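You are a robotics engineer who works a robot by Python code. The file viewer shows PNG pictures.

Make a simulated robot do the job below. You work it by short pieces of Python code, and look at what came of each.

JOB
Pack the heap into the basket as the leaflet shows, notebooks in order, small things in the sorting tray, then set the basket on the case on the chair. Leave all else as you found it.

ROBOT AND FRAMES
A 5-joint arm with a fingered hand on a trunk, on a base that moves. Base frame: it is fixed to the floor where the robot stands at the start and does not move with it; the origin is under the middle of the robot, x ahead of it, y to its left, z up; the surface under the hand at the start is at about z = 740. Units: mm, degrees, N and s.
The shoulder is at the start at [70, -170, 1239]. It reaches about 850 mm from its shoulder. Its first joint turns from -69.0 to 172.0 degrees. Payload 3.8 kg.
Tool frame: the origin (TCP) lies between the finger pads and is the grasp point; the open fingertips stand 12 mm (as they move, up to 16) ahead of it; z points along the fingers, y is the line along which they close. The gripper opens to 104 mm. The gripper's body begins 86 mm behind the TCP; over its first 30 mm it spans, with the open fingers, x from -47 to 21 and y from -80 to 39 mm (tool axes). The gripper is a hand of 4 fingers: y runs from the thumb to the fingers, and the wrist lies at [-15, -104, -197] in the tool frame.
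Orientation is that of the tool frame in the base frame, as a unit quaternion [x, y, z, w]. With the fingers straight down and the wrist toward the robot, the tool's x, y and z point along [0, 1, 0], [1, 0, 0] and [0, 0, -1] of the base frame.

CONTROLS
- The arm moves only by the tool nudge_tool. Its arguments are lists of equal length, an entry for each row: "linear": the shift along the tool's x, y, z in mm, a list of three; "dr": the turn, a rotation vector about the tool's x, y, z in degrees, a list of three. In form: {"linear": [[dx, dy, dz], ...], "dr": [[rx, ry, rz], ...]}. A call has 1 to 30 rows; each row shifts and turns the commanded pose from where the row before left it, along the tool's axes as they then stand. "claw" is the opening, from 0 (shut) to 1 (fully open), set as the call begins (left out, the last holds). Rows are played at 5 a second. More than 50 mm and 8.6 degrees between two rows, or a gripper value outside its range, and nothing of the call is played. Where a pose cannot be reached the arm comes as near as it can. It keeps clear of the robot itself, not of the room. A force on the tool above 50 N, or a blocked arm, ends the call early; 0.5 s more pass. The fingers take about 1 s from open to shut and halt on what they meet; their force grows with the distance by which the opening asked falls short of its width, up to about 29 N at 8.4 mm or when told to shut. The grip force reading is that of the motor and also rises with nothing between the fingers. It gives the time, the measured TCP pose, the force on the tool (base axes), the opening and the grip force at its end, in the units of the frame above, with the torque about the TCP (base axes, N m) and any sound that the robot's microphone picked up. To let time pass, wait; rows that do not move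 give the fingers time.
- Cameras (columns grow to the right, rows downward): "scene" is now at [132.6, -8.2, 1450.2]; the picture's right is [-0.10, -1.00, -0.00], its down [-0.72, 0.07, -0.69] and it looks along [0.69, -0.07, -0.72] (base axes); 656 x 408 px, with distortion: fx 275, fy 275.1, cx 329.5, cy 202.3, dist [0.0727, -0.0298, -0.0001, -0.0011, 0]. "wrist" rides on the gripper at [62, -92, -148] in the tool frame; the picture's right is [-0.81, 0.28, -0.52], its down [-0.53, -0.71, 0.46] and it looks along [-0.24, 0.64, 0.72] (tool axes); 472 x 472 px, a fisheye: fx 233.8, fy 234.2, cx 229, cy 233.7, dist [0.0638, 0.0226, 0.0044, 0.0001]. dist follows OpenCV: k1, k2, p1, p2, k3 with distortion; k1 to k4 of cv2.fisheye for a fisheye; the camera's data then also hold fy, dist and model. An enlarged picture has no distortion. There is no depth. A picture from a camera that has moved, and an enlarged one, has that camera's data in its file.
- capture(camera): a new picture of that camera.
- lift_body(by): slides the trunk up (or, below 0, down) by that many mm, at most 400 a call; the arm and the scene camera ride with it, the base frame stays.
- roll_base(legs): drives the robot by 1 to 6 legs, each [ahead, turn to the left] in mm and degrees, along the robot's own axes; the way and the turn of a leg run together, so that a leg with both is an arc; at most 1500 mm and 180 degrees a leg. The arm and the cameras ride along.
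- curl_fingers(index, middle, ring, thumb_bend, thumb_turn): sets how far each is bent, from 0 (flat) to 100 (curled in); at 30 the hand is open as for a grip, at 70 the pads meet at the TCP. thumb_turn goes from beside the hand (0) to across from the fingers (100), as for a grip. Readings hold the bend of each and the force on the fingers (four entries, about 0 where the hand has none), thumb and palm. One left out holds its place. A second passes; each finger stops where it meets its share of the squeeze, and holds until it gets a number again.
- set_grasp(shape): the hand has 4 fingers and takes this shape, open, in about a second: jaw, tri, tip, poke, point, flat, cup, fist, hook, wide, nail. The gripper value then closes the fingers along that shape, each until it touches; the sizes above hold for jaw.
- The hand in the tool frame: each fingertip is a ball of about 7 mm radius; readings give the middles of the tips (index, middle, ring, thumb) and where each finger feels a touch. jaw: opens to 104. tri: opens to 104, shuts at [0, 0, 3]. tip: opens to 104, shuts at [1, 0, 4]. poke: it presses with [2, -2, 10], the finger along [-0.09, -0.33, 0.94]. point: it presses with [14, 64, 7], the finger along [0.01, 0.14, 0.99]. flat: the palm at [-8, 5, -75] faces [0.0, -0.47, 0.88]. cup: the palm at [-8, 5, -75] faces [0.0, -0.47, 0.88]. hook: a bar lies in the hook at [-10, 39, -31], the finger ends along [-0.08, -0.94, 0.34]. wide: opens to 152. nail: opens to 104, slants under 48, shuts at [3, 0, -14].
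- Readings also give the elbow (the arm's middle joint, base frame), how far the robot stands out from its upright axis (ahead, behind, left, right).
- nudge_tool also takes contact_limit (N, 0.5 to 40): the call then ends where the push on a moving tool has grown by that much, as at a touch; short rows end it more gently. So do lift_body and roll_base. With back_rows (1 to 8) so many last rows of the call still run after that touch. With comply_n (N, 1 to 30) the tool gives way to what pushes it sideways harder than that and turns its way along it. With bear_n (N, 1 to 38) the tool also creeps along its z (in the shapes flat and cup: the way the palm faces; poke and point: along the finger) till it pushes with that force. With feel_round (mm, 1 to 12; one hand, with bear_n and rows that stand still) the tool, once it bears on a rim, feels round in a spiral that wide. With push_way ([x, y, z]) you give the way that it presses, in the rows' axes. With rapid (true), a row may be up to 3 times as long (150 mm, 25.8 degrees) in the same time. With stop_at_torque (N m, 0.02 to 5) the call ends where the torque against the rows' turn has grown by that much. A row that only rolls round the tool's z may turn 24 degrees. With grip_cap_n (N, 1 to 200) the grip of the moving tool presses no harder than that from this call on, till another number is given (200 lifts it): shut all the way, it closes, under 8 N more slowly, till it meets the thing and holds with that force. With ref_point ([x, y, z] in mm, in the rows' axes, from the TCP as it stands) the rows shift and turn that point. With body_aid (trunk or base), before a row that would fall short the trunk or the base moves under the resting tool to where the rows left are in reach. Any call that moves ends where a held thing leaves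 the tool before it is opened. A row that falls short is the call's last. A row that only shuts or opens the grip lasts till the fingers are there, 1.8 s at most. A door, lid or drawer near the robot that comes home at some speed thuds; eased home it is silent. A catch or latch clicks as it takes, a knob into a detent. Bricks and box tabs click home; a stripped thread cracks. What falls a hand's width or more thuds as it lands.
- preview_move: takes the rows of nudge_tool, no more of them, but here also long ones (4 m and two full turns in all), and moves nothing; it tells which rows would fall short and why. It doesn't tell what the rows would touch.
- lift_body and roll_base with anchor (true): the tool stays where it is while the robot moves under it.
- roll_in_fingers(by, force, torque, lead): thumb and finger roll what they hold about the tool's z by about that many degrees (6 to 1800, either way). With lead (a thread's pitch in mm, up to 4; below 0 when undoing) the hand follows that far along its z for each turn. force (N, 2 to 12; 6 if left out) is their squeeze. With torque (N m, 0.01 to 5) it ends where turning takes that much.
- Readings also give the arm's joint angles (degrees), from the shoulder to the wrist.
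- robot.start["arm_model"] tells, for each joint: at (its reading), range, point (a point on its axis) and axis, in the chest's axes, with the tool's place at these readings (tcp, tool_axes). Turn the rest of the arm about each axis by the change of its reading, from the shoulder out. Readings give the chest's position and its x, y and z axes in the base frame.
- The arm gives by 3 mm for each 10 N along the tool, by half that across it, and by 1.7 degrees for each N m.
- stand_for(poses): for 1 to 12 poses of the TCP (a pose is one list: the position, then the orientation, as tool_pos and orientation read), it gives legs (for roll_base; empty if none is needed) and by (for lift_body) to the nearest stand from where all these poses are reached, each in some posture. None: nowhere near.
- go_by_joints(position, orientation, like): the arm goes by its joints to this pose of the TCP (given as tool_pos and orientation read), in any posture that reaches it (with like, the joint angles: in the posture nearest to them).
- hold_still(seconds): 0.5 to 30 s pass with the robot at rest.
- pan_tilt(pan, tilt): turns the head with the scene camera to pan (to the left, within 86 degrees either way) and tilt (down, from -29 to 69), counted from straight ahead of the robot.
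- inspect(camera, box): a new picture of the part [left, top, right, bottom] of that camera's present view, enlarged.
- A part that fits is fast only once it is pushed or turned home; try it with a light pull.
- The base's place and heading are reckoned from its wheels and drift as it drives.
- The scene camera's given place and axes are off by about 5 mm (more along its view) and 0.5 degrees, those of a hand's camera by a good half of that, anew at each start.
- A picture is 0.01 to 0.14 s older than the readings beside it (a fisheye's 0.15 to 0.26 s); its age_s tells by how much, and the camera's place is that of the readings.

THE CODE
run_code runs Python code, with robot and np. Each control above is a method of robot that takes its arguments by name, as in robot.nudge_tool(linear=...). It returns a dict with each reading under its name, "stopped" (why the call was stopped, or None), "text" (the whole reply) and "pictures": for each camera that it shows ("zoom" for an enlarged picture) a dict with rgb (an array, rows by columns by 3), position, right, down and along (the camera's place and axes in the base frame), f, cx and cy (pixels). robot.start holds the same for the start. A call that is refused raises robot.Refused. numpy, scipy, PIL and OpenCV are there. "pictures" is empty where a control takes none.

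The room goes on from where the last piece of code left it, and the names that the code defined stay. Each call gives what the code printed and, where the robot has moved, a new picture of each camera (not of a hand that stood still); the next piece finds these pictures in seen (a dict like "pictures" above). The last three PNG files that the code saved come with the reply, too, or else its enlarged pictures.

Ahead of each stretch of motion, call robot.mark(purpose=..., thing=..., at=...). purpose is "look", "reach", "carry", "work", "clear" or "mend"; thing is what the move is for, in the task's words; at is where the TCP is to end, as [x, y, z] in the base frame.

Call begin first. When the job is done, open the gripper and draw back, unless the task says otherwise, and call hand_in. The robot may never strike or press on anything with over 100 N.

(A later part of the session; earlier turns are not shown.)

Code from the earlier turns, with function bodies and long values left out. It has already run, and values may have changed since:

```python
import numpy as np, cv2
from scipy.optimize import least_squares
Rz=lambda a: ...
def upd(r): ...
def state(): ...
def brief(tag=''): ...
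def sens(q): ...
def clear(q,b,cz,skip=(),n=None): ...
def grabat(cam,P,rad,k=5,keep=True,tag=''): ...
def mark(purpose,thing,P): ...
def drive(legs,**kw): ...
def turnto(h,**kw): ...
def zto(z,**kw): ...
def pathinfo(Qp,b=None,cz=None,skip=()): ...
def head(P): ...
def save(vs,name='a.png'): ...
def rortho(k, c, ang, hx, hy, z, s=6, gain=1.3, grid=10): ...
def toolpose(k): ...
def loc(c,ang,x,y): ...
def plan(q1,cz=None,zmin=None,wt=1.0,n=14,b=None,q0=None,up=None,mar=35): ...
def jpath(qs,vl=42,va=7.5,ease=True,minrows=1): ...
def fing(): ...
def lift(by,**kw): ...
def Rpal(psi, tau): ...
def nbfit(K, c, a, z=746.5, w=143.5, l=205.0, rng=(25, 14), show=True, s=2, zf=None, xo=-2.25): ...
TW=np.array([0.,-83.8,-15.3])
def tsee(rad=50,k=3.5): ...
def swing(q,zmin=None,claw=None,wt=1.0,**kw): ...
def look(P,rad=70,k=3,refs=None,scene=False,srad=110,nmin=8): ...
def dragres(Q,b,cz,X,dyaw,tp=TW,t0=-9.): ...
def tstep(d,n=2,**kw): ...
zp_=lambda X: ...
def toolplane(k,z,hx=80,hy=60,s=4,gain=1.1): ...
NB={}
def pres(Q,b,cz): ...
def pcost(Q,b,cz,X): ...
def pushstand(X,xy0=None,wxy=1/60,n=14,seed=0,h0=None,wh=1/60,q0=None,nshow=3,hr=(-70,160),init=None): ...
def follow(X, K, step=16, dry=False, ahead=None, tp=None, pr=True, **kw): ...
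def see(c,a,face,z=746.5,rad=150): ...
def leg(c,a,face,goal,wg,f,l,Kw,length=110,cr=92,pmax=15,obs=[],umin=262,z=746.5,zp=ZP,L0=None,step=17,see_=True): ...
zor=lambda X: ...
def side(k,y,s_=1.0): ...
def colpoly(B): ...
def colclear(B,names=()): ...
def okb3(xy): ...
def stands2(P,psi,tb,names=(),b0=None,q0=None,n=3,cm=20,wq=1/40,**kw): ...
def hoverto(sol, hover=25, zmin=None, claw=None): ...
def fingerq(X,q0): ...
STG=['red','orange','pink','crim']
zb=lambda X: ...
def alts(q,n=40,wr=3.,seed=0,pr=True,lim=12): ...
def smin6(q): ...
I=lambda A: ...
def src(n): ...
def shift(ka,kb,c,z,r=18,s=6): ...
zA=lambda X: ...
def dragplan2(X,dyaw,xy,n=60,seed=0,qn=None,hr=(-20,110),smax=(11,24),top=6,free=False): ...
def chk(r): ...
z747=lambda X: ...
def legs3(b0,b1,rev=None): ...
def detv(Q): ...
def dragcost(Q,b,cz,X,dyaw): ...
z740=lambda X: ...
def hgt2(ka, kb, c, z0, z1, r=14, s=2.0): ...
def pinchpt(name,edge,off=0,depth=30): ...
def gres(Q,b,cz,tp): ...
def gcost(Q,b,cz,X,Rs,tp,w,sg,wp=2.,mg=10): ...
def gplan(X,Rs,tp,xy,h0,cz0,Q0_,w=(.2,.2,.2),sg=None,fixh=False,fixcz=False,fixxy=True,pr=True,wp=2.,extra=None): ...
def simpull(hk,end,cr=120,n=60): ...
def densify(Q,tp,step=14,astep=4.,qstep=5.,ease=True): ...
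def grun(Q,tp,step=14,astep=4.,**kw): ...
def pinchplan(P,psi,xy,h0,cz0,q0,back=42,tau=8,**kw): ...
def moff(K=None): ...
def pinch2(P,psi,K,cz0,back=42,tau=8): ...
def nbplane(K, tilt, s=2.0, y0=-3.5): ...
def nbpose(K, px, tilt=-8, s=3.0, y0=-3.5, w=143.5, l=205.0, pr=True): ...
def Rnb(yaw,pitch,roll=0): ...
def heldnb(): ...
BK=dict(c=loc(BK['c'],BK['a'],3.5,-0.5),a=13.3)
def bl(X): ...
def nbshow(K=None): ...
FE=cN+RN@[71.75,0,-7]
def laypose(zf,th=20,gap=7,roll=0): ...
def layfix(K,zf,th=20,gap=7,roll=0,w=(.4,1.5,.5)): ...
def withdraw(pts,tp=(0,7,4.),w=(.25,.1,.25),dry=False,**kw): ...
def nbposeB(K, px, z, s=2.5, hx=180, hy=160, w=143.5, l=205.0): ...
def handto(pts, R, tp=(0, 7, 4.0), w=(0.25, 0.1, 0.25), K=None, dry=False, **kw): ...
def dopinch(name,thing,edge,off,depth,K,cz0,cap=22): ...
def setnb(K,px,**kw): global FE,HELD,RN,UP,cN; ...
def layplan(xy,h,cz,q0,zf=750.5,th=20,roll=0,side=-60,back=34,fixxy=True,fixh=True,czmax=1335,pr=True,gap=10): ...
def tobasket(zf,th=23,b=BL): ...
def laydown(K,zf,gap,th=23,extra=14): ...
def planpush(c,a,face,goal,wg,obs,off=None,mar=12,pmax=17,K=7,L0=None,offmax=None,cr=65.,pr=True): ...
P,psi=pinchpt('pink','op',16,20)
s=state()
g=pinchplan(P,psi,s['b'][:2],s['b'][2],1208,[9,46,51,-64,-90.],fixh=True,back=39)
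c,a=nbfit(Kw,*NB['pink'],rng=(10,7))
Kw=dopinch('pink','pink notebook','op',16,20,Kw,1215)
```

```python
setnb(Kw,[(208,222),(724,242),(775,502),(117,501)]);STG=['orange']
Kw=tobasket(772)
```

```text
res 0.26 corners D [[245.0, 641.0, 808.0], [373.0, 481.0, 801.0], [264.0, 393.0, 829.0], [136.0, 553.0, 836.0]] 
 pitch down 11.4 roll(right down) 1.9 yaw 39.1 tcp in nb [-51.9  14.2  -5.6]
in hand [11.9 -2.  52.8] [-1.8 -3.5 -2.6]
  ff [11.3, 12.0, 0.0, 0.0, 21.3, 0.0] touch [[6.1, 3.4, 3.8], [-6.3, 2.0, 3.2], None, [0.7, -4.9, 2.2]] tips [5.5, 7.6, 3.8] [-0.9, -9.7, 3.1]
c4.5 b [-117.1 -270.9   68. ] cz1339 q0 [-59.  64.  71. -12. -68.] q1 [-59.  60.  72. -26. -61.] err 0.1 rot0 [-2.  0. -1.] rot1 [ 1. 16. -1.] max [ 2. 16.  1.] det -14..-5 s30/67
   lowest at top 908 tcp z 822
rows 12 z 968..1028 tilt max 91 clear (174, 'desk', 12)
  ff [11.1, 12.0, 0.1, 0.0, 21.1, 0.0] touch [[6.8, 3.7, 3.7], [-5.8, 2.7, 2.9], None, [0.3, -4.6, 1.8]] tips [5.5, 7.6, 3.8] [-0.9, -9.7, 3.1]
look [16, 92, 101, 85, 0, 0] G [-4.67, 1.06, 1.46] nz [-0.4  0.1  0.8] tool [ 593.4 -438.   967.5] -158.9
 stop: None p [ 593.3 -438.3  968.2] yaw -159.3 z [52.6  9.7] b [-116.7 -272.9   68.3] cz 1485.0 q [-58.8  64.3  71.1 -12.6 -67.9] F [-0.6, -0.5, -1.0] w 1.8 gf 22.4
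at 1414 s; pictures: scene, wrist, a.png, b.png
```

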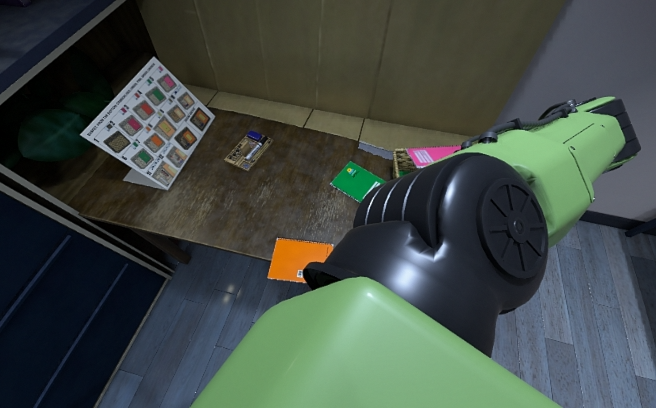

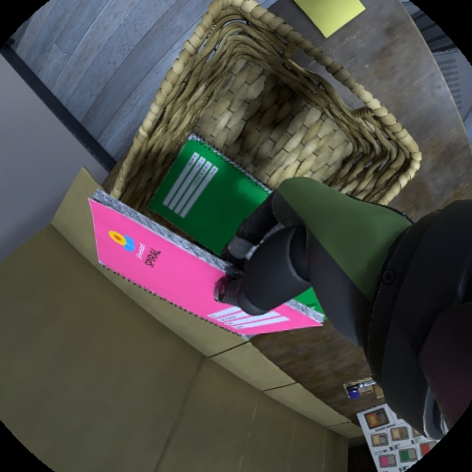

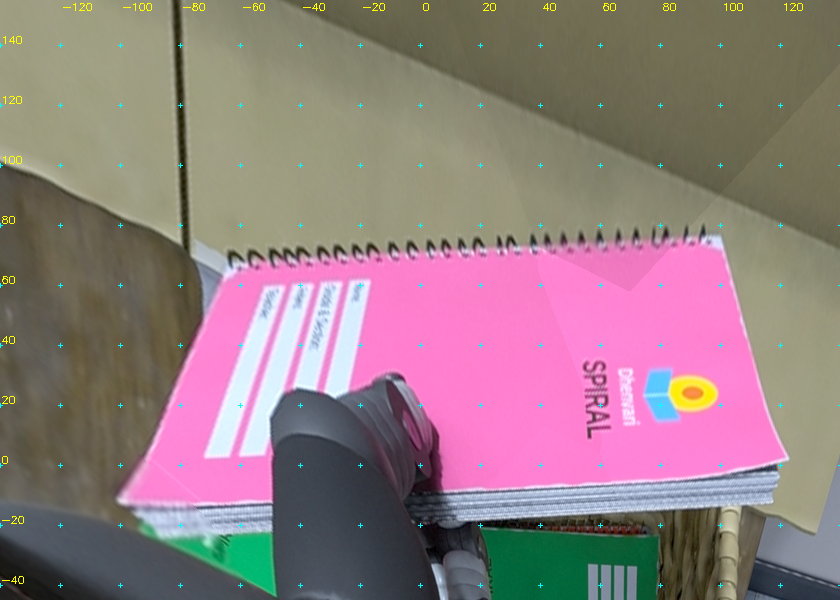

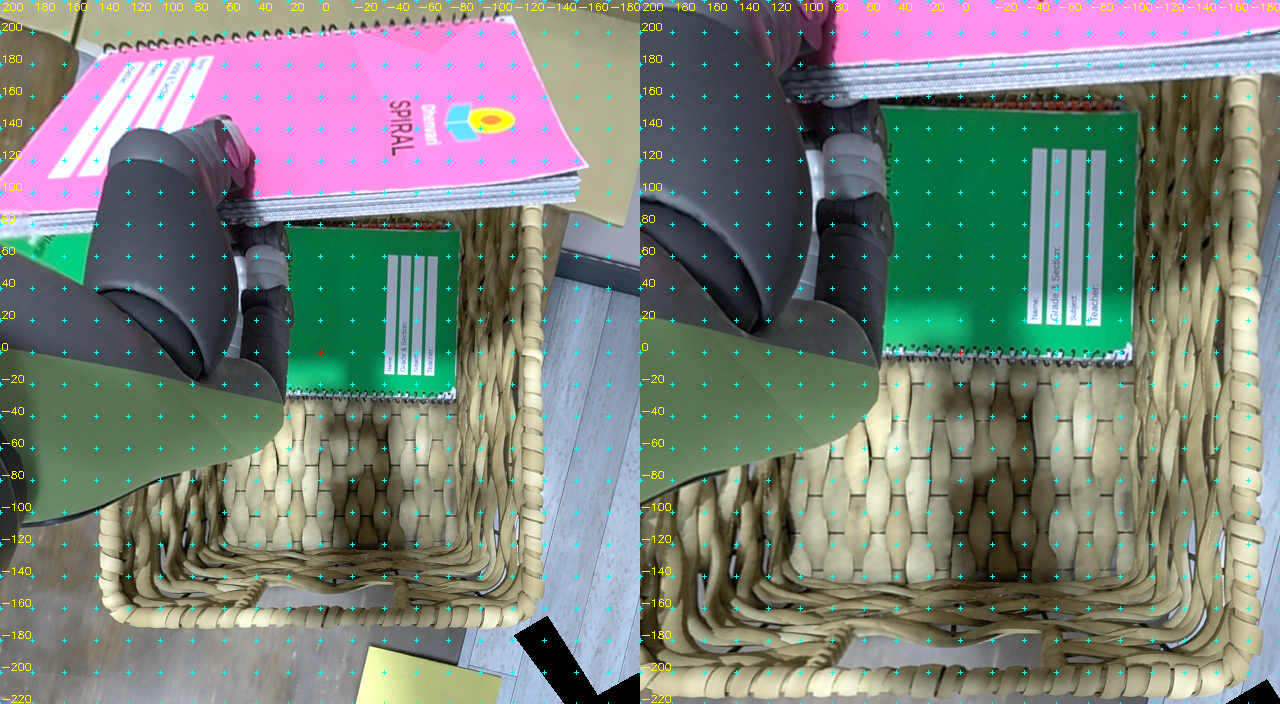

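```python
setnb(Kw,[(228,263),(721,236),(784,466),(121,506)]);nbshow(Kw)
g=layfix(Kw,772,23,9);Wq,Rq=gres(g['Q'],g['b'],g['cz'],FE);print(bl(Wq))
K2=grabat('wrist',np.r_[loc(BK['c'],BK['a'],70,-50),772],110,4,tag='w')
save([rortho(K2,loc(BK['c'],BK['a'],70,-50),BK['a'],100,80,772,s=4,grid=10)],'a.png')
```

```text
res 0.36 corners D [[681.0, -326.0, 912.0], [733.0, -524.0, 923.0], [609.0, -553.0, 989.0], [557.0, -355.0, 978.0]] 
 pitch down 27.4 roll(right down) -3.2 yaw 13.2 tcp in nb [-52.4  13.4  -7.2]
in hand [10.7 -1.8 53.5] [ 0.8 -6.1 -2.9]
bottom corners FL FR NR NL [[135.0, 103.0, 906.0], [140.0, -101.0, 917.0], [13.0, -101.0, 983.0], [7.0, 104.0, 972.0]] pitch 27.4 roll -3.2 yaw -0.1 tcp [ 27.  15. 967.]
c1.3 b [-116.7 -272.9   68.3] cz1357 q0 [-54.  60.  67. -10. -71.] q1 [-54.  60.  67. -10. -71.] err 0.0 rot0 [-3.  0. -1.] rot1 [-3.  0. -1.] max [3. 0. 1.] det -13..-13 s9/14
[[136.9   0.4 772.6]]
at 1414 s; pictures: a.png
```

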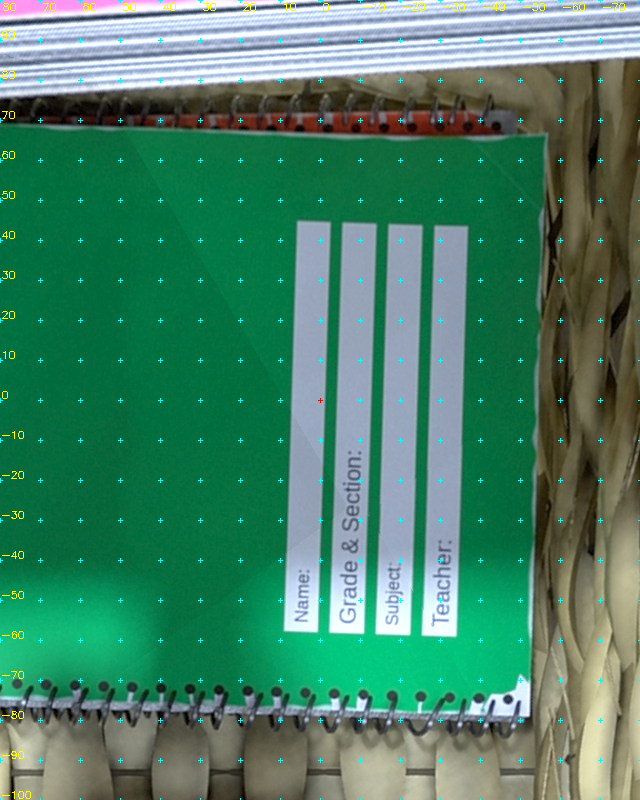

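```python
Kw=laydown(Kw,772,8,th=24)
```

```text
c0.8 b [-116.7 -272.9   68.3] cz1355 q0 [-55.  61.  67. -10. -70.] q1 [-55.  61.  67. -10. -70.] err 0.0 rot0 [-2.  0. -0.] rot1 [-2.  0. -0.] max [2. 0. 0.] det -13..-13 s9/14
rows 2 z 957..968 tilt max 70 clear (33, 'basket', 12)
bottom corners FL FR NR NL [[139.0, 104.0, 901.0], [138.0, -101.0, 902.0], [10.0, -101.0, 966.0], [10.0, 104.0, 965.0]] pitch 26.2 roll -0.3 yaw -0.3 tcp [ 27.  15. 956.]
 stop: None p [ 593.8 -438.6  812.5] yaw -167.9 z [53.1  9.1] b [-116.4 -272.2   68.3] cz 1341.3 q [-54.1  60.5  67.   -9.6 -70.6] F [0.5, -0.3, -1.5] w 1.6 gf 22.3 
  ff [9.2, 12.6, 0.1, 0.1, 21.1, 0.0] touch [[10.2, 3.0, 4.0], [-6.3, 3.6, 3.3], None, [0.0, -5.2, 1.9]] tips [9.6, 6.5, 4.0] [0.3, -8.9, 2.0]
look [134, 40, 26] G [-4.6, 0.47, 1.47] nz [ 0.  -0.7  1. ] tool [ 594.1 -439.3  812.7] -167.3
bottom corners FL FR NR NL [[139.0, 102.0, 758.0], [138.0, -103.0, 759.0], [10.0, -103.0, 822.0], [10.0, 102.0, 821.0]] pitch 26.1 roll -0.5 yaw -0.3 tcp [ 27.  13. 813.]
at 1421 s; pictures: scene, wrist, b.png
```

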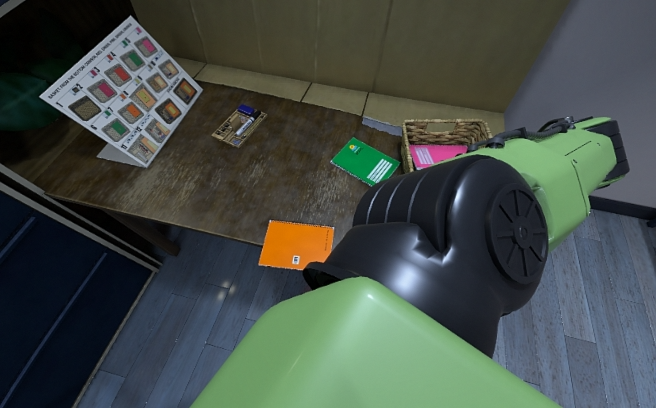

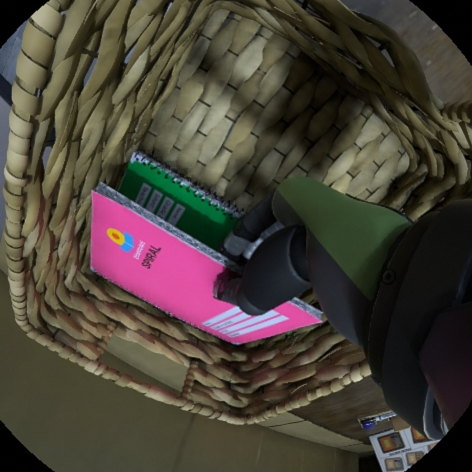

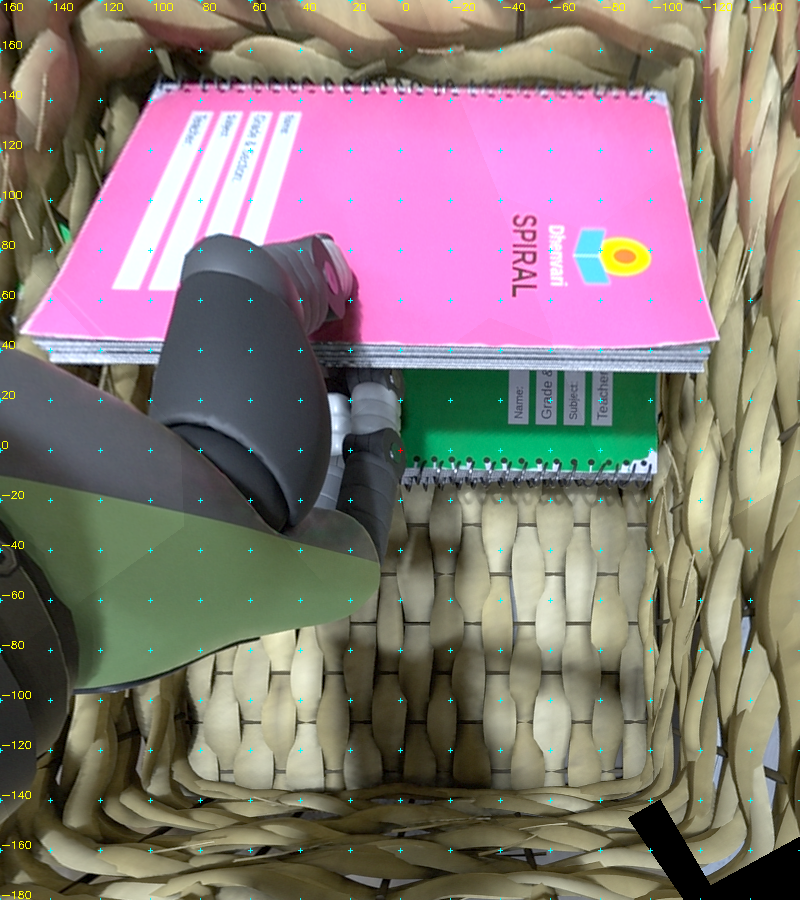

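```python
mark('clear','pink notebook',np.r_[loc(BK['c'],BK['a'],-14,-30),816])
upd(robot.curl_fingers(thumb_bend=50));fing()
WD=[(-1,-10,0),(-12,-34,2),(-22,-54,4),(-26,-46,4),(-41,-43,4)]
withdraw(WD,dry=True)
withdraw(WD,step=9,contact_limit=5);fing()
s=state();Kw=look(np.r_[loc(BK['c'],BK['a'],60,0),779],rad=190,k=2.2)
save([rortho(Kw,BK['c'],BK['a'],180,160,779,s=2.5,grid=20)],'b.png')
```

```text
ff [0.2, 0.4, 0.0, 0.1, 0.1, 0.0] touch [None, [-5.8, -0.1, 3.2], None, None] tips [9.6, 6.5, 4.0] [-1.5, -32.6, 3.7]
c3.4 b [-116.4 -273.    68.3] cz1341 q0 [-54.  60.  66.  -9. -70.] q1 [-59.  60.  74. -26. -62.] err 0.0 rot0 [ 0.  1. -0.] rot1 [ 1. 14. -2.] max [ 1. 14.  2.] det -13..-5 s27/64
c3.4 b [-116.4 -273.    68.3] cz1341 q0 [-54.  60.  66.  -9. -70.] q1 [-59.  60.  74. -26. -62.] err 0.0 rot0 [ 0.  1. -0.] rot1 [ 1. 14. -2.] max [ 1. 14.  2.] det -13..-5 s27/64
rows 11 dq end [-0.3  0.2 -0.1  0.4  0.2]
 stop: None p [ 562.9 -489.2  816.2] yaw -162.8 z [54.4 -4.3] b [-116.6 -273.    68.3] cz 1341.3 q [-59.1  59.8  74.3 -25.8 -61.4] F [-0.3, -0.4, -0.3] w 26.6 gf 0.0 
  ff [0.0, 0.0, 0.1, 0.0, 0.1, 0.1] touch None tips [9.6, 6.5, 4.0] [-2.6, -33.0, 2.4]
look [12, 45, 0] G [-4.66, -0.06, 1.53] nz [ 0.7 -0.2 -0.1] tool [ 564.1 -489.8  816.7] -162.1
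at 1426 s; pictures: scene, wrist, b.png
```

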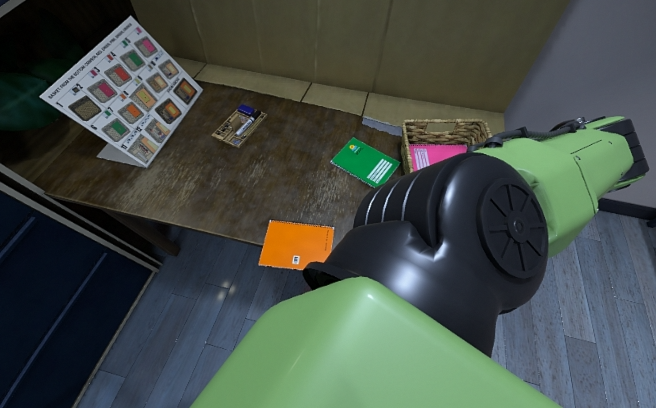

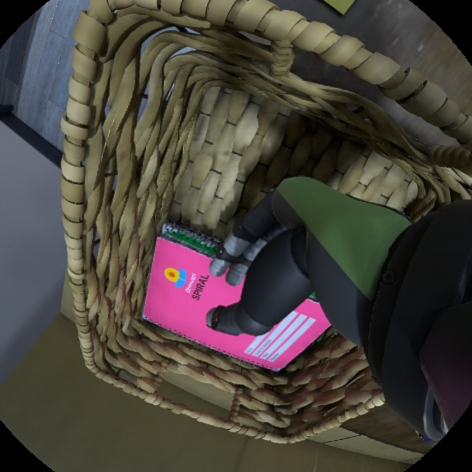

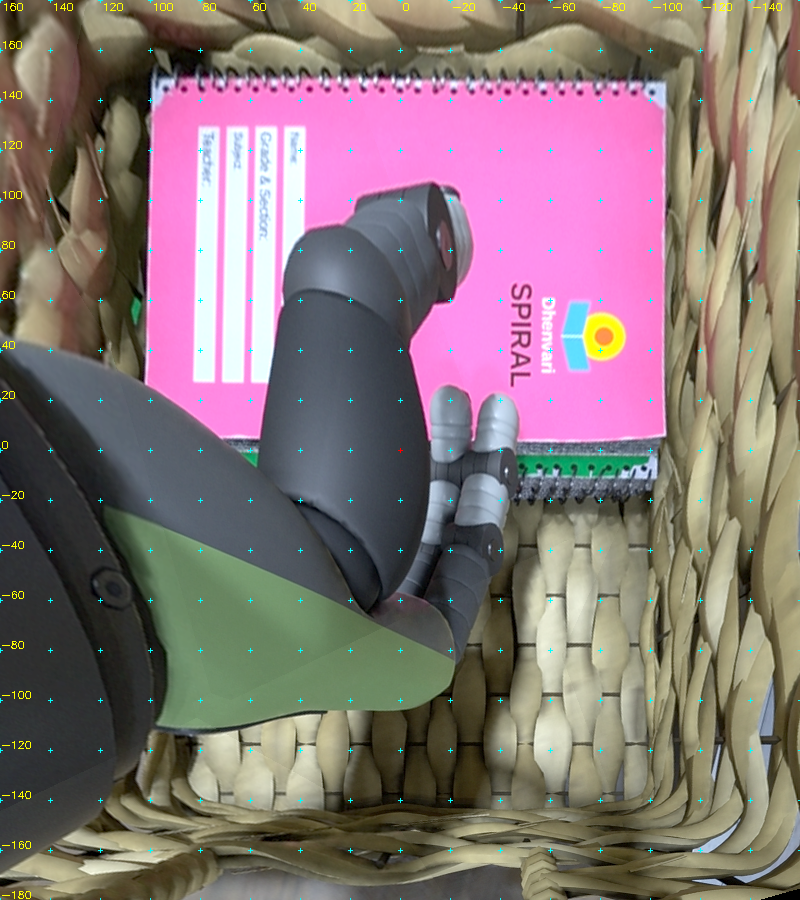

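```python
def nbloc(name,x,y):
    c,a=NB[name];return loc(c,a+180,x,y)
T0=np.r_[nbloc('gB',-59,52),753.5];print(T0)
mark('reach','green notebook',T0)
chk(lift(1484-state()['cz']));s=state()
HELD=[[0,-84,-15,10],[0,80,-15,14],[-25,80,-15,14]]
def thumbpose(T,b,q0,cz0,tx=-10,yaw=None):
    def f(x):
        W,y,tx_,ty_,F,_=dragres(x[None,:5],b,x[5],None,None)
        return np.r_[(W[0]-T)*2,(tx_[0]-tx)*.5,ty_[0]*.3,0 if yaw is None else (y[0]-yaw)*.2,(x[:5]-q0)*.02]
    x=least_squares(f,np.r_[q0,cz0]).x;W,y,tx_,ty_,F,_=dragres(x[None,:5],b,x[5],None,None)
    print('q',np.round(x[:5]),'cz %.0f'%x[5],'yaw %.0f tx %.0f ty %.0f'%(y[0],tx_[0],ty_[0]),'F',np.round(F[0]),'det %.0f'%detv(x[None,:5])[0],sens(x[:5]),clear(x[:5],b,x[5],skip=('desk',)));return x[:5],x[5]
qB,czB=thumbpose(T0,s['b'],np.array([-43,105,73,23,102.]),1043)
for dh in (10,20,30,40,52,58): b=s['b']+[0,0,dh];print(dh,clear(qB,b,czB,skip=('desk',)),colclear(b[None],STG))
W=plan(qB,zmin=950,wt=0);pathinfo(jpath(np.vstack([state()['q'],W])));print(np.round(detv(W)))
```

```text
[ 568.  -122.6  753.5]
q [-42. 100.  75.  20.  96.] cz 1070 yaw 75 tx -10 ty 0 F [620.  37. 776.] det -23 (np.float64(6.492479312553589), np.float64(12.89451940791357)) (65, 'basket', 6)
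10 (138, 'basket', 5) [211.6]
20 (143, 'fin', 12) [186.4]
30 (183, 'fin', 8) [173.3]
40 (185, 'leaf', 12) [149.9]
52 (226, 'leaf', 9) [129.3]
58 (252, 'leaf', 7) [122.4]
rows 22 z 959..1166 tilt max 79 clear (33, 'basket', 12)
[ -6.  -6.  -6.  -7.  -8.  -9. -10. -12. -14. -15. -17. -18. -20. -21.
 -22. -22. -23. -23. -24. -24. -24. -23. -23. -23.]
at 1428 s; pictures: scene, wrist
```

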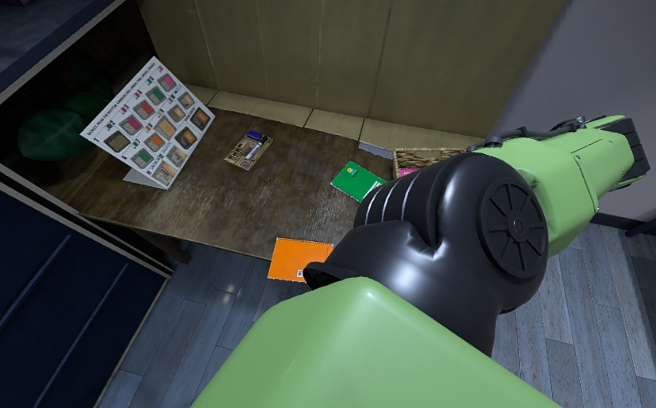

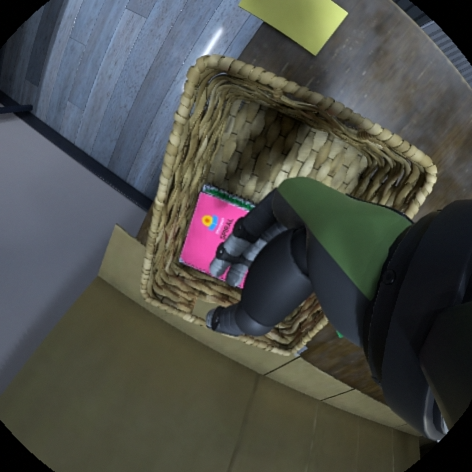

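```python
chk(swing(qB,zmin=950,wt=0));upd(robot.set_grasp(shape='wide'))
chk(lift(czB+45-state()['cz']));brief()
Kw,Ks=look(np.r_[NB['gB'][0],747],rad=190,k=2.2,scene=True,srad=520,nmin=25)
pt,Rt=toolpose(Kw);print('thumb',pt+Rt@TW)
c,a=nbfit(Kw,*NB['gB'],rng=(10,7))
```

```text
rows 22 z 959..1166 tilt max 79 clear (33, 'basket', 12)
 stop: None p [592.1 -39.5 797.2] yaw 75.3 z [2.8 9.4] b [-116.2 -273.6   68.4] cz 1114.6 q [-42.4 100.6  75.2  19.4  95.9] F [-0.5, -0.3, -0.5] w 151.1 gf 0.1 
look [12, 1021, 4, 597, 0, 627] G [-4.46, 0.05, 1.53] nz [0.2 0.4 1.3] tool [593.3 -40.2 799.1] 75.0
thumb [ 571.2 -122.5  799.6]
nbfit [ 602.8 -191.7] 156.8 score 0.35
at 1438 s; pictures: scene, wrist, a.png
```

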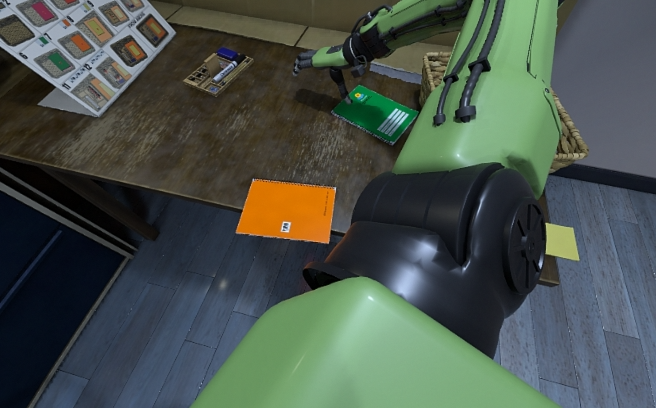

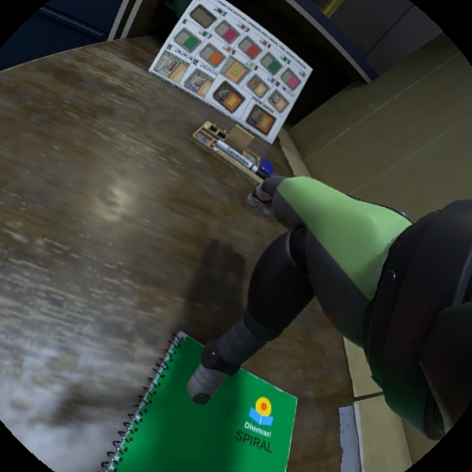

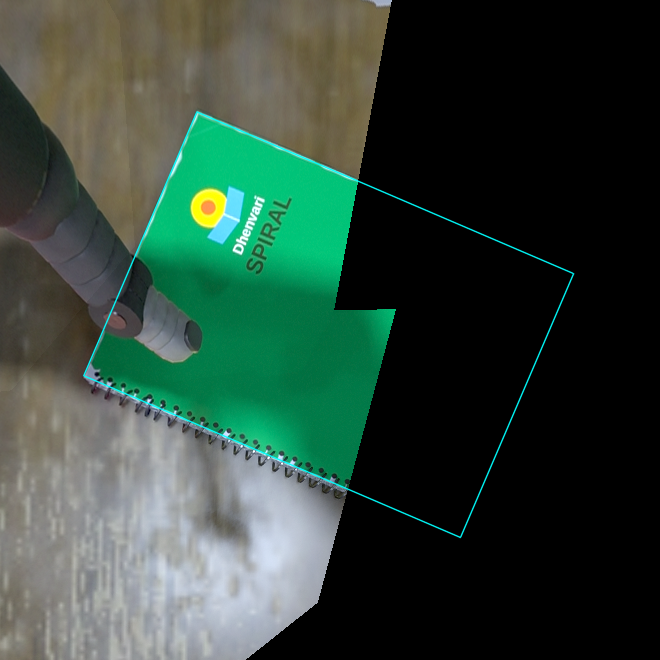

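```python
NB['gB']=(c,a)
chk(tstep([-6,-1,0]))
chk(lift(-34));lift(-20,contact_limit=3);brief();fing()
lift(-3);brief();fing()
Kw,th=tsee(rad=60,k=2.2);print(th,Rz(-(a+180))[:2,:2]@(th[:2]-c))
```

```text
stop: the force on the tool changed by as much as was asked; the commanded pose is now the measured one p [585.5 -41.5 752.7] yaw 75.4 z [0.4 9.1] b [-115.3 -273.4   68.4] cz 1069.2 q [-43.  101.1  74.7  21.9  97.3] F [-0.3, 0.3, 1.7] w 151.6 gf 0.0 
  ff [0.1, 0.1, 0.1, 0.0, 1.4, 0.0] touch [None, None, None, [-0.1, -85.5, -8.6]] tips [6.0, 82.3, -13.5] [0.0, -84.0, -14.6]
 stop: None p [584.4 -42.3 750.8] yaw 75.4 z [0.4 9.1] b [-117.5 -274.1   68.4] cz 1065.6 q [-43.1 101.5  74.4  22.1  97.7] F [-0.3, 0.2, 4.3] w 151.6 gf 0.0 
  ff [0.1, 0.0, 0.1, 0.1, 4.5, 0.0] touch [None, None, None, [0.4, -85.0, -9.9]] tips [6.0, 82.3, -13.5] [-0.3, -83.6, -15.9]
look [0, 0, 0] G [-4.46, 0.05, 1.53] nz [0. 0. 0.] tool [585.8 -39.3 751.8] 75.5
[ 564.9 -121.9  754. ] [-62.3  49.3]
at 1442 s; pictures: scene, wrist, 3901_zoom.png
```

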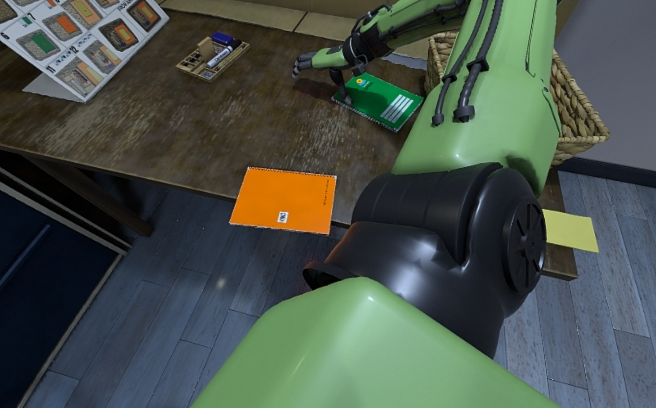

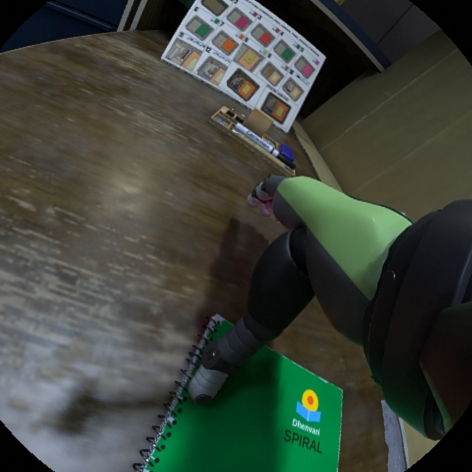

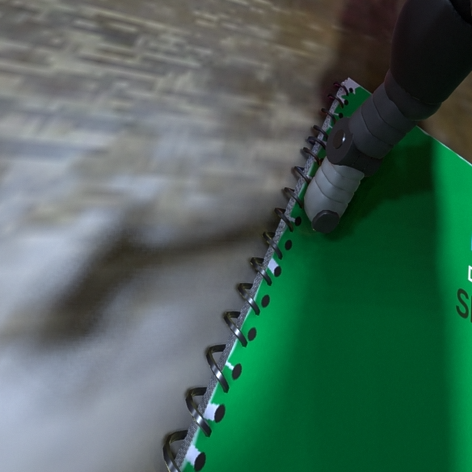

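```python
mark('work','green notebook',[178,362,753])
r=drive([[0,16]],contact_limit=8);brief();fing()
s=state();Kw,Ks=look(np.r_[520,-10,750],rad=200,k=2.2,scene=True,srad=520,nmin=25);pt,Rt=toolpose(Kw);th=pt+Rt@TW;print('thumb',th)
save([rortho(Ks,np.array([520,-50.]),0,240,240,747,s=1.6,grid=20)],'a.png')
```

```text
stop: None p [491.1 149.1 750.2] yaw 92.0 z [-2.1  8.6] b [-117.2 -274.4   84.9] cz 1065.9 q [-43.3 101.6  74.3  22.4  97.7] F [0.4, -2.3, 5.6] w 151.6 gf 0.0 
  ff [0.1, 0.1, 0.1, 0.0, 6.0, 0.0] touch [None, None, None, [0.4, -83.6, -10.2]] tips [6.0, 82.3, -13.5] [0.1, -83.4, -15.2]
look [281, 761, 147, 603, 198, 486] G [-2.33, -0.6, 1.19] nz [0.  0.1 0.7] tool [494.6 144.7 751. ] 91.7
thumb [497.7  59.6 753.5]
at 1445 s; pictures: scene, wrist, a.png
```

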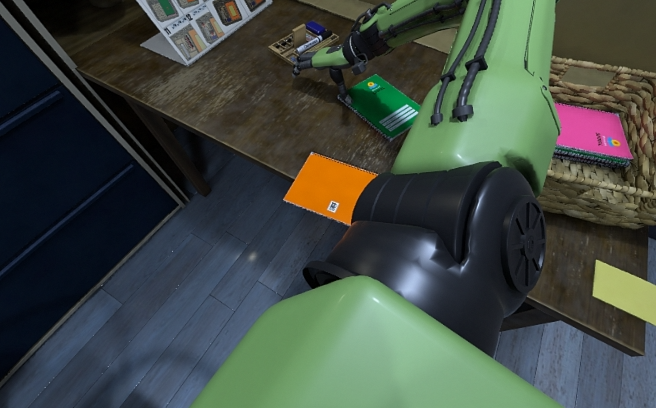

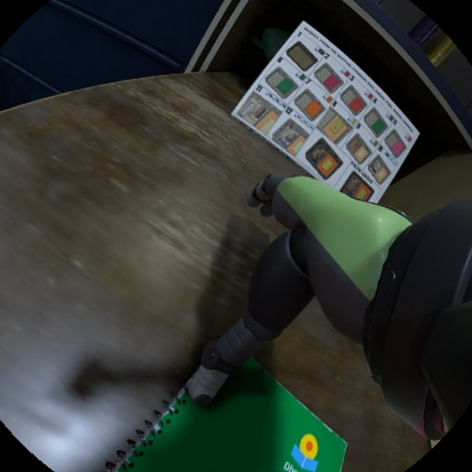

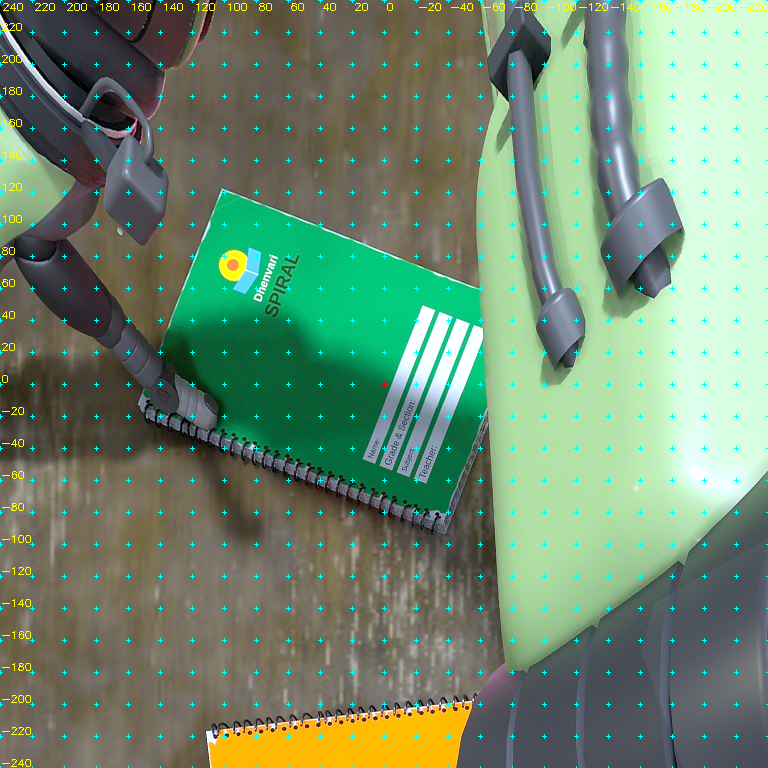

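```python
r=drive([[0,35.3]],contact_limit=8);brief();fing()
s=state();Kw,Ks=look(np.r_[260,320,750],rad=200,k=2.2,scene=True,srad=520,nmin=25);pt,Rt=toolpose(Kw);th=pt+Rt@TW;print('thumb',th)
c,a=nbfit(Ks,th[:2]+[76,-48],192,rng=(25,14))
```

```text
stop: None p [134.4 423.  749.8] yaw 127.5 z [-6.5  5.7] b [-113.9 -273.4  120.3] cz 1066.4 q [-43.5 101.8  74.3  22.4  97.8] F [1.8, -0.4, 1.7] w 151.6 gf 0.1 
  ff [0.0, 0.1, 0.0, 0.0, 1.6, 0.0] touch [None, None, None, [2.3, -82.6, -9.6]] tips [6.0, 82.3, -13.5] [0.1, -82.3, -15.6]
look [23, 366, 82, 251, 30, 167] G [-0.77, -1.19, 0.8] nz [ 0.2  0.4 -0.1] tool [139.6 421.9 750.5] 127.2
thumb [191.5 354.4 753.2]
nbfit [269.  306.6] 187.8 score 0.44
at 1451 s; pictures: scene, wrist, a.png
```

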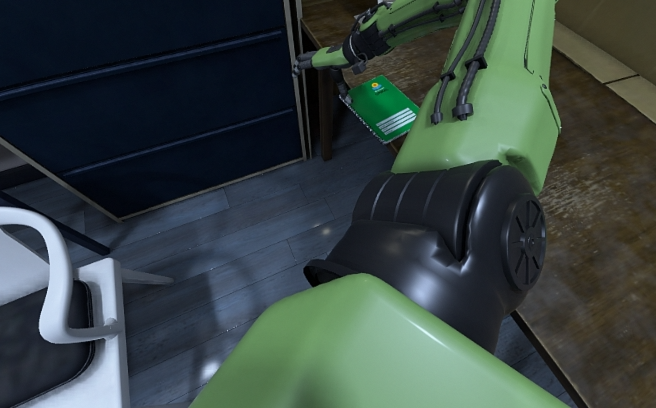

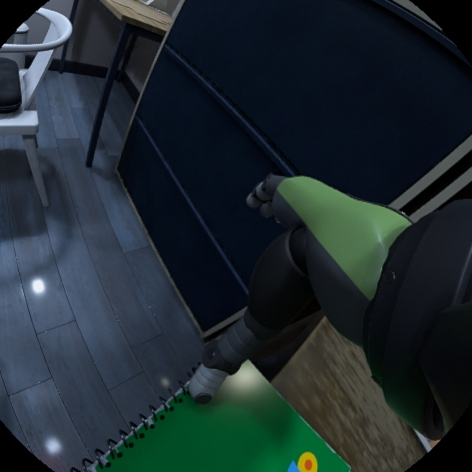

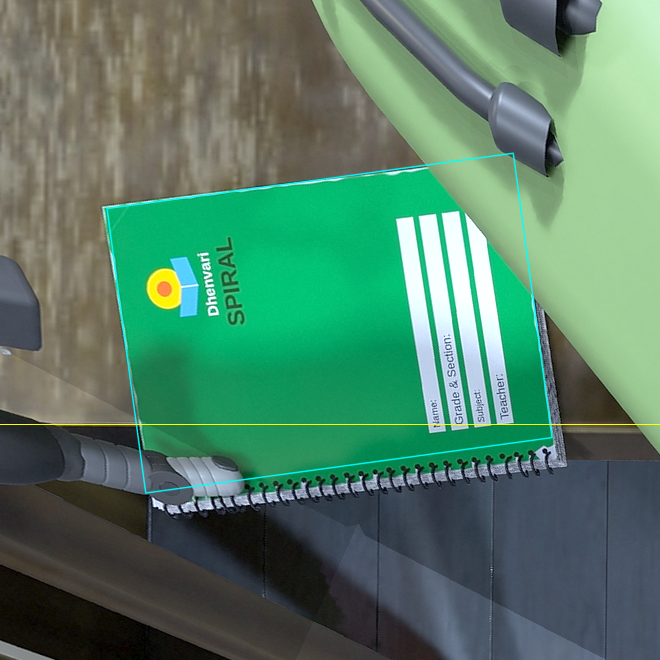

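```python
chk(drive([[0,1.1]],contact_limit=8));brief();fing()
mark('reach','green notebook',[203,316,743])
chk(lift(1440-state()['cz']));brief()
Kw,Ks=look(np.r_[255,312,750],rad=200,k=2.2,scene=True,srad=520,nmin=25)
c,a=nbfit(Ks,np.array([255,312.]),188,rng=(15,7));NB['gB']=(c,a)
P,psi=pinchpt('gB','sp',10,24);print(P,psi);s=state()
for h in (s['b'][2],128,132,136,140): g=pinchplan(P,psi,s['b'][:2],h,1290,[-5,38,70,-90,-62.],fixh=True)
```

```text
stop: None p [125.6 425.8 749.6] yaw 128.3 z [-6.5  5.4] b [-114.4 -273.   121.1] cz 1066.3 q [-43.6 101.9  74.2  22.5  97.9] F [0.2, -0.4, 0.8] w 151.6 gf 0.0 
  ff [0.1, 0.0, 0.1, 0.1, 1.0, 0.0] touch [None, None, None, [3.0, -82.6, -9.7]] tips [6.0, 82.3, -13.5] [1.1, -84.5, -15.1]
 stop: None p [ 125.5  425.7 1122.2] yaw 128.1 z [-6.7  5.4] b [-115.7 -272.5  121. ] cz 1438.1 q [-43.5 101.7  74.2  22.5  97.8] F [-0.6, 1.2, 0.7] w 151.6 gf 0.1 
look [122, 164, 178, 197, 131, 107] G [-0.55, -1.2, 0.73] nz [ 0.4  0.  -0.1] tool [ 127.8  426.8 1122.6] 128.2
nbfit [252.8 311.1] 188.4 score 0.39
[201.9 313.7 743.2] 8.445369325333104
c15.7 b [-115.8 -272.4  121. ] cz1089 q0 [   1.   43.  106. -109.  -74.] q1 [   8.   43.   92. -113.  -79.] err 0.2 rot0 [ -4. -11.   8.] rot1 [-1. -0.  0.] max [ 4. 11.  8.] det 11..12 s6/35
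c0.2 b [-115.8 -272.4  128. ] cz1204 q0 [   2.   38.   79. -100.  -69.] q1 [  1.  41.  75. -96. -69.] err 0.0 rot0 [-3.  0. -0.] rot1 [ 0.  0. -0.] max [3. 0. 0.] det 17..19 s5/26
c0.2 b [-115.8 -272.4  132. ] cz1257 q0 [  1.  37.  67. -90. -64.] q1 [ -0.  40.  63. -86. -65.] err 0.0 rot0 [-3.  0. -0.] rot1 [ 0. -0.  0.] max [3. 0. 0.] det 19..21 s6/22
c0.1 b [-115.8 -272.4  136. ] cz1298 q0 [  1.  36.  56. -81. -61.] q1 [  0.  39.  50. -76. -62.] err 0.0 rot0 [-2.  0. -0.] rot1 [ 0. -0.  0.] max [2. 0. 0.] det 21..22 s7/19
c0.1 b [-115.8 -272.4  140. ] cz1329 q0 [  2.  36.  43. -73. -59.] q1 [  3.  38.  36. -66. -60.] err 0.0 rot0 [-1.  0. -0.] rot1 [ 0. -0.  0.] max [1. 0. 0.] det 21..21 s8/15
at 1456 s; pictures: scene, wrist, a.png
```

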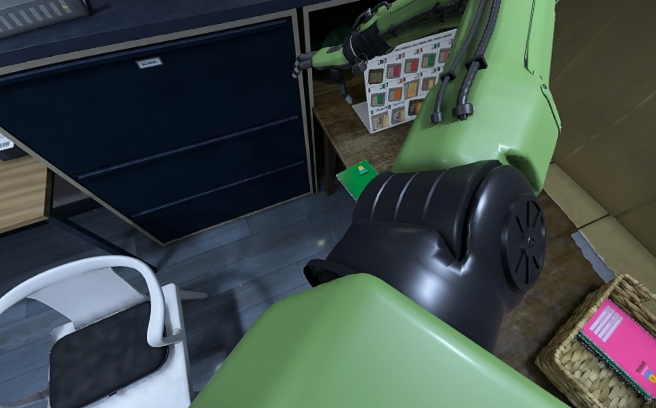

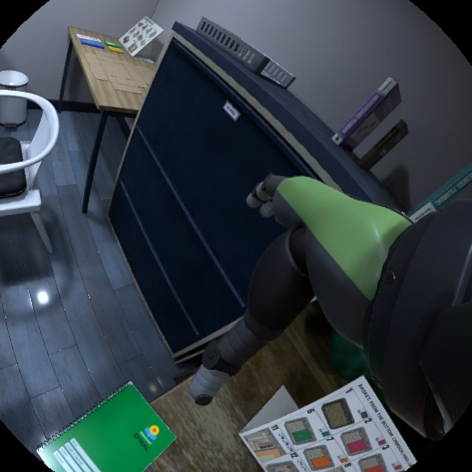

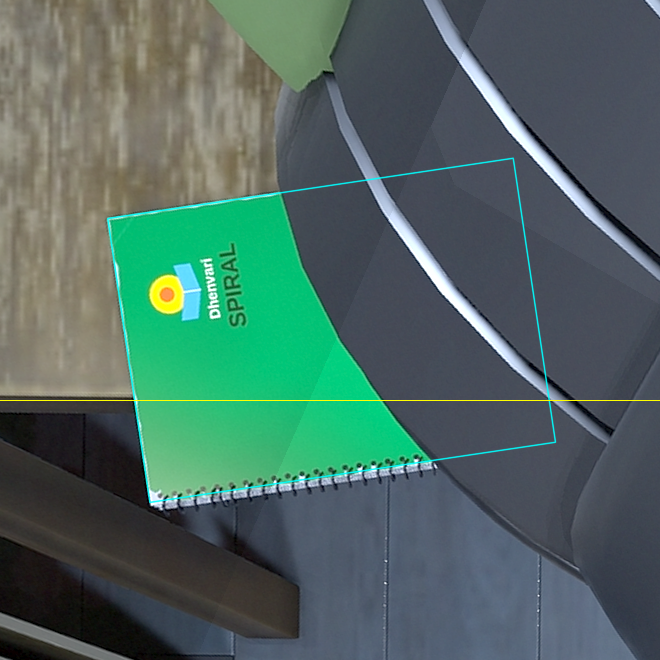

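```python
g=pinchplan(P,psi,s['b'][:2],132,1257,[1,37,67,-90,-64.],fixh=True,back=43)
upd(robot.set_grasp(shape='tri'));HELD=[]
W=plan(g['Q'][0],zmin=900,wt=0);print(min(clear(q,state()['b'],state()['cz']) for q in W))
chk(swing(g['Q'][0],zmin=900,wt=0,claw=.45));print('dq',state()['q']-g['Q'][0])
chk(turnto(132));head([400,200,740]);chk(zto(840))
Kw,Ks=look(np.r_[NB['gB'][0],746],rad=200,k=2.2,scene=True,srad=520,nmin=25);brief()
c,a=nbfit(Kw,*NB['gB'],rng=(10,7))
```

```text
c0.2 b [-115.8 -272.4  132. ] cz1257 q0 [  1.  37.  68. -90. -64.] q1 [ -0.  40.  63. -86. -65.] err 0.0 rot0 [-3.  0. -0.] rot1 [ 0. -0.  0.] max [3. 0. 0.] det 19..21 s6/22
(124, 'desk', 12)
rows 21 z 924..1123 tilt max 79 clear (124, 'desk', 12)
dq [ 0.  -0.  -0.4  0.2  0. ]
look [729, 950, 444, 657, 529, 550] G [-0.31, 0.11, 0.7] nz [ 0.   0.5 -1.7] tool [161.  307.6 840.4] -169.9
 stop: None p [160.3 309.  842. ] yaw -170.6 z [55.7  8. ] b [-115.6 -273.4  131.9] cz 1355.9 q [  1.   37.2  67.2 -90.  -64.5] F [-0.6, -0.2, -0.5] w 46.9 gf 0.0 
nbfit [253.1 310.8] 188.7 score 0.53
at 1467 s; pictures: scene, wrist, a.png
```

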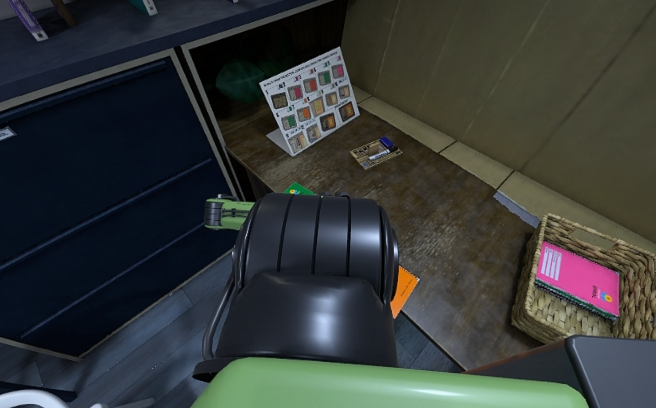

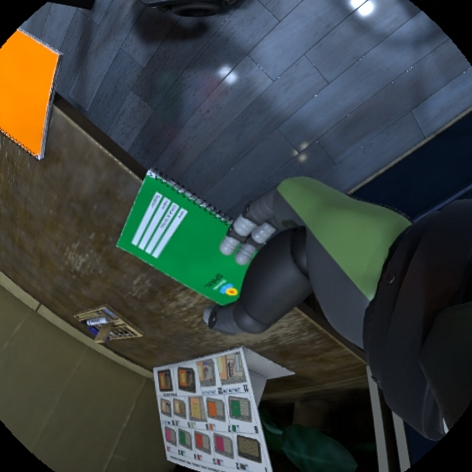

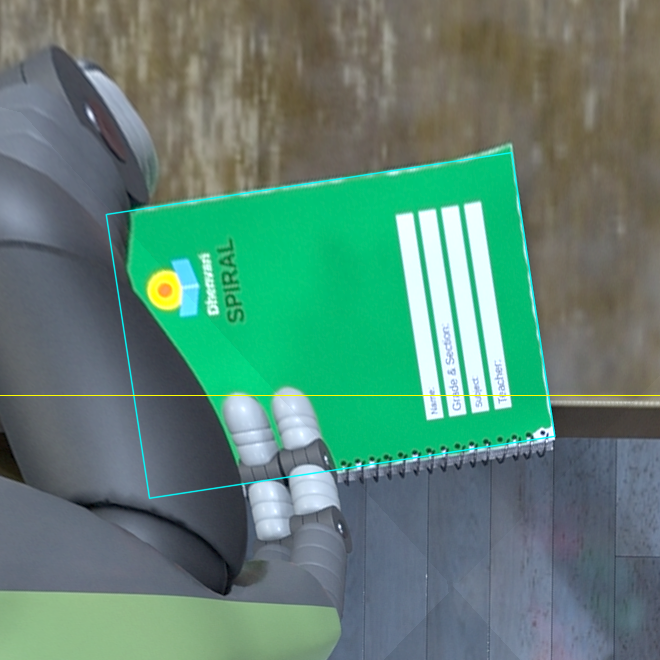

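```python
NB['gB']=(c,a)
Kw=dopinch('gB','green notebook','sp',12,24,Kw,1257)
```

```text
c0.2 b [-115.6 -273.4  131.9] cz1256 q0 [  1.  37.  68. -90. -65.] q1 [ -1.  40.  63. -85. -65.] err 0.0 rot0 [-3.  0. -0.] rot1 [ 0. -0.  0.] max [3. 0. 0.] det 19..21 s6/22
index to desk edge 11.9
rows 2 z 842..844 tilt max 79 clear (93, 'desk', 12)
look [5, 0, 6] G [-0.2, -0.46, 0.65] nz [ 0.2 -0.9  0.2] tool [159.8 307.6 742.6] -169.7
[[-44.8, -8.9, -31.2], [-44.8, 6.5, -30.6], [-94.7, 23.7, 16.3], [-34.9, -0.4, 29.3]]
rows 5 dq end [-0.4  0.1  0.2  0.4  0.3]
 stop: None p [204.4 315.9 743.9] yaw -174.1 z [56.1  8.9] b [-116.1 -272.1  131.9] cz 1257.0 q [ -1.   40.   63.5 -85.  -64.5] F [0.6, 0.4, -0.1] w 46.9 gf 0.0 
 stop: None p [204.3 315.9 743.8] yaw -174.8 z [56.   8.9] b [-116.  -271.9  131.9] cz 1257.0 q [ -1.   40.   63.6 -85.  -64.4] F [-1.1, 0.3, 0.3] w 2.6 gf 22.3 
  ff [9.9, 10.5, 0.0, 0.0, 19.5, 0.0] touch [[10.5, 3.0, 3.5], [-6.2, 3.7, 2.7], None, [1.0, -4.9, 2.9]] tips [9.7, 6.4, 4.5] [1.2, -8.9, 1.8]
 stop: None p [203.7 315.2 823. ] yaw -174.1 z [56.  9.] b [-115.3 -269.9  131.9] cz 1336.6 q [ -1.   39.9  63.6 -85.1 -64.5] F [-0.1, 0.6, -1.5] w 2.2 gf 21.9 
  ff [10.3, 10.8, 0.0, 0.1, 19.8, 0.0] touch [[9.6, 2.9, 3.9], [-6.1, 2.8, 2.7], None, [1.1, -3.4, 3.2]] tips [9.7, 6.4, 4.5] [1.2, -8.9, 1.8]
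look [548, 339, 362] G [-0.43, -0.63, 0.66] nz [-0.5 -0.3 -0.8] tool [203.5 314.3 822.4] -173.7
at 1479 s; pictures: scene, wrist, a.png
```

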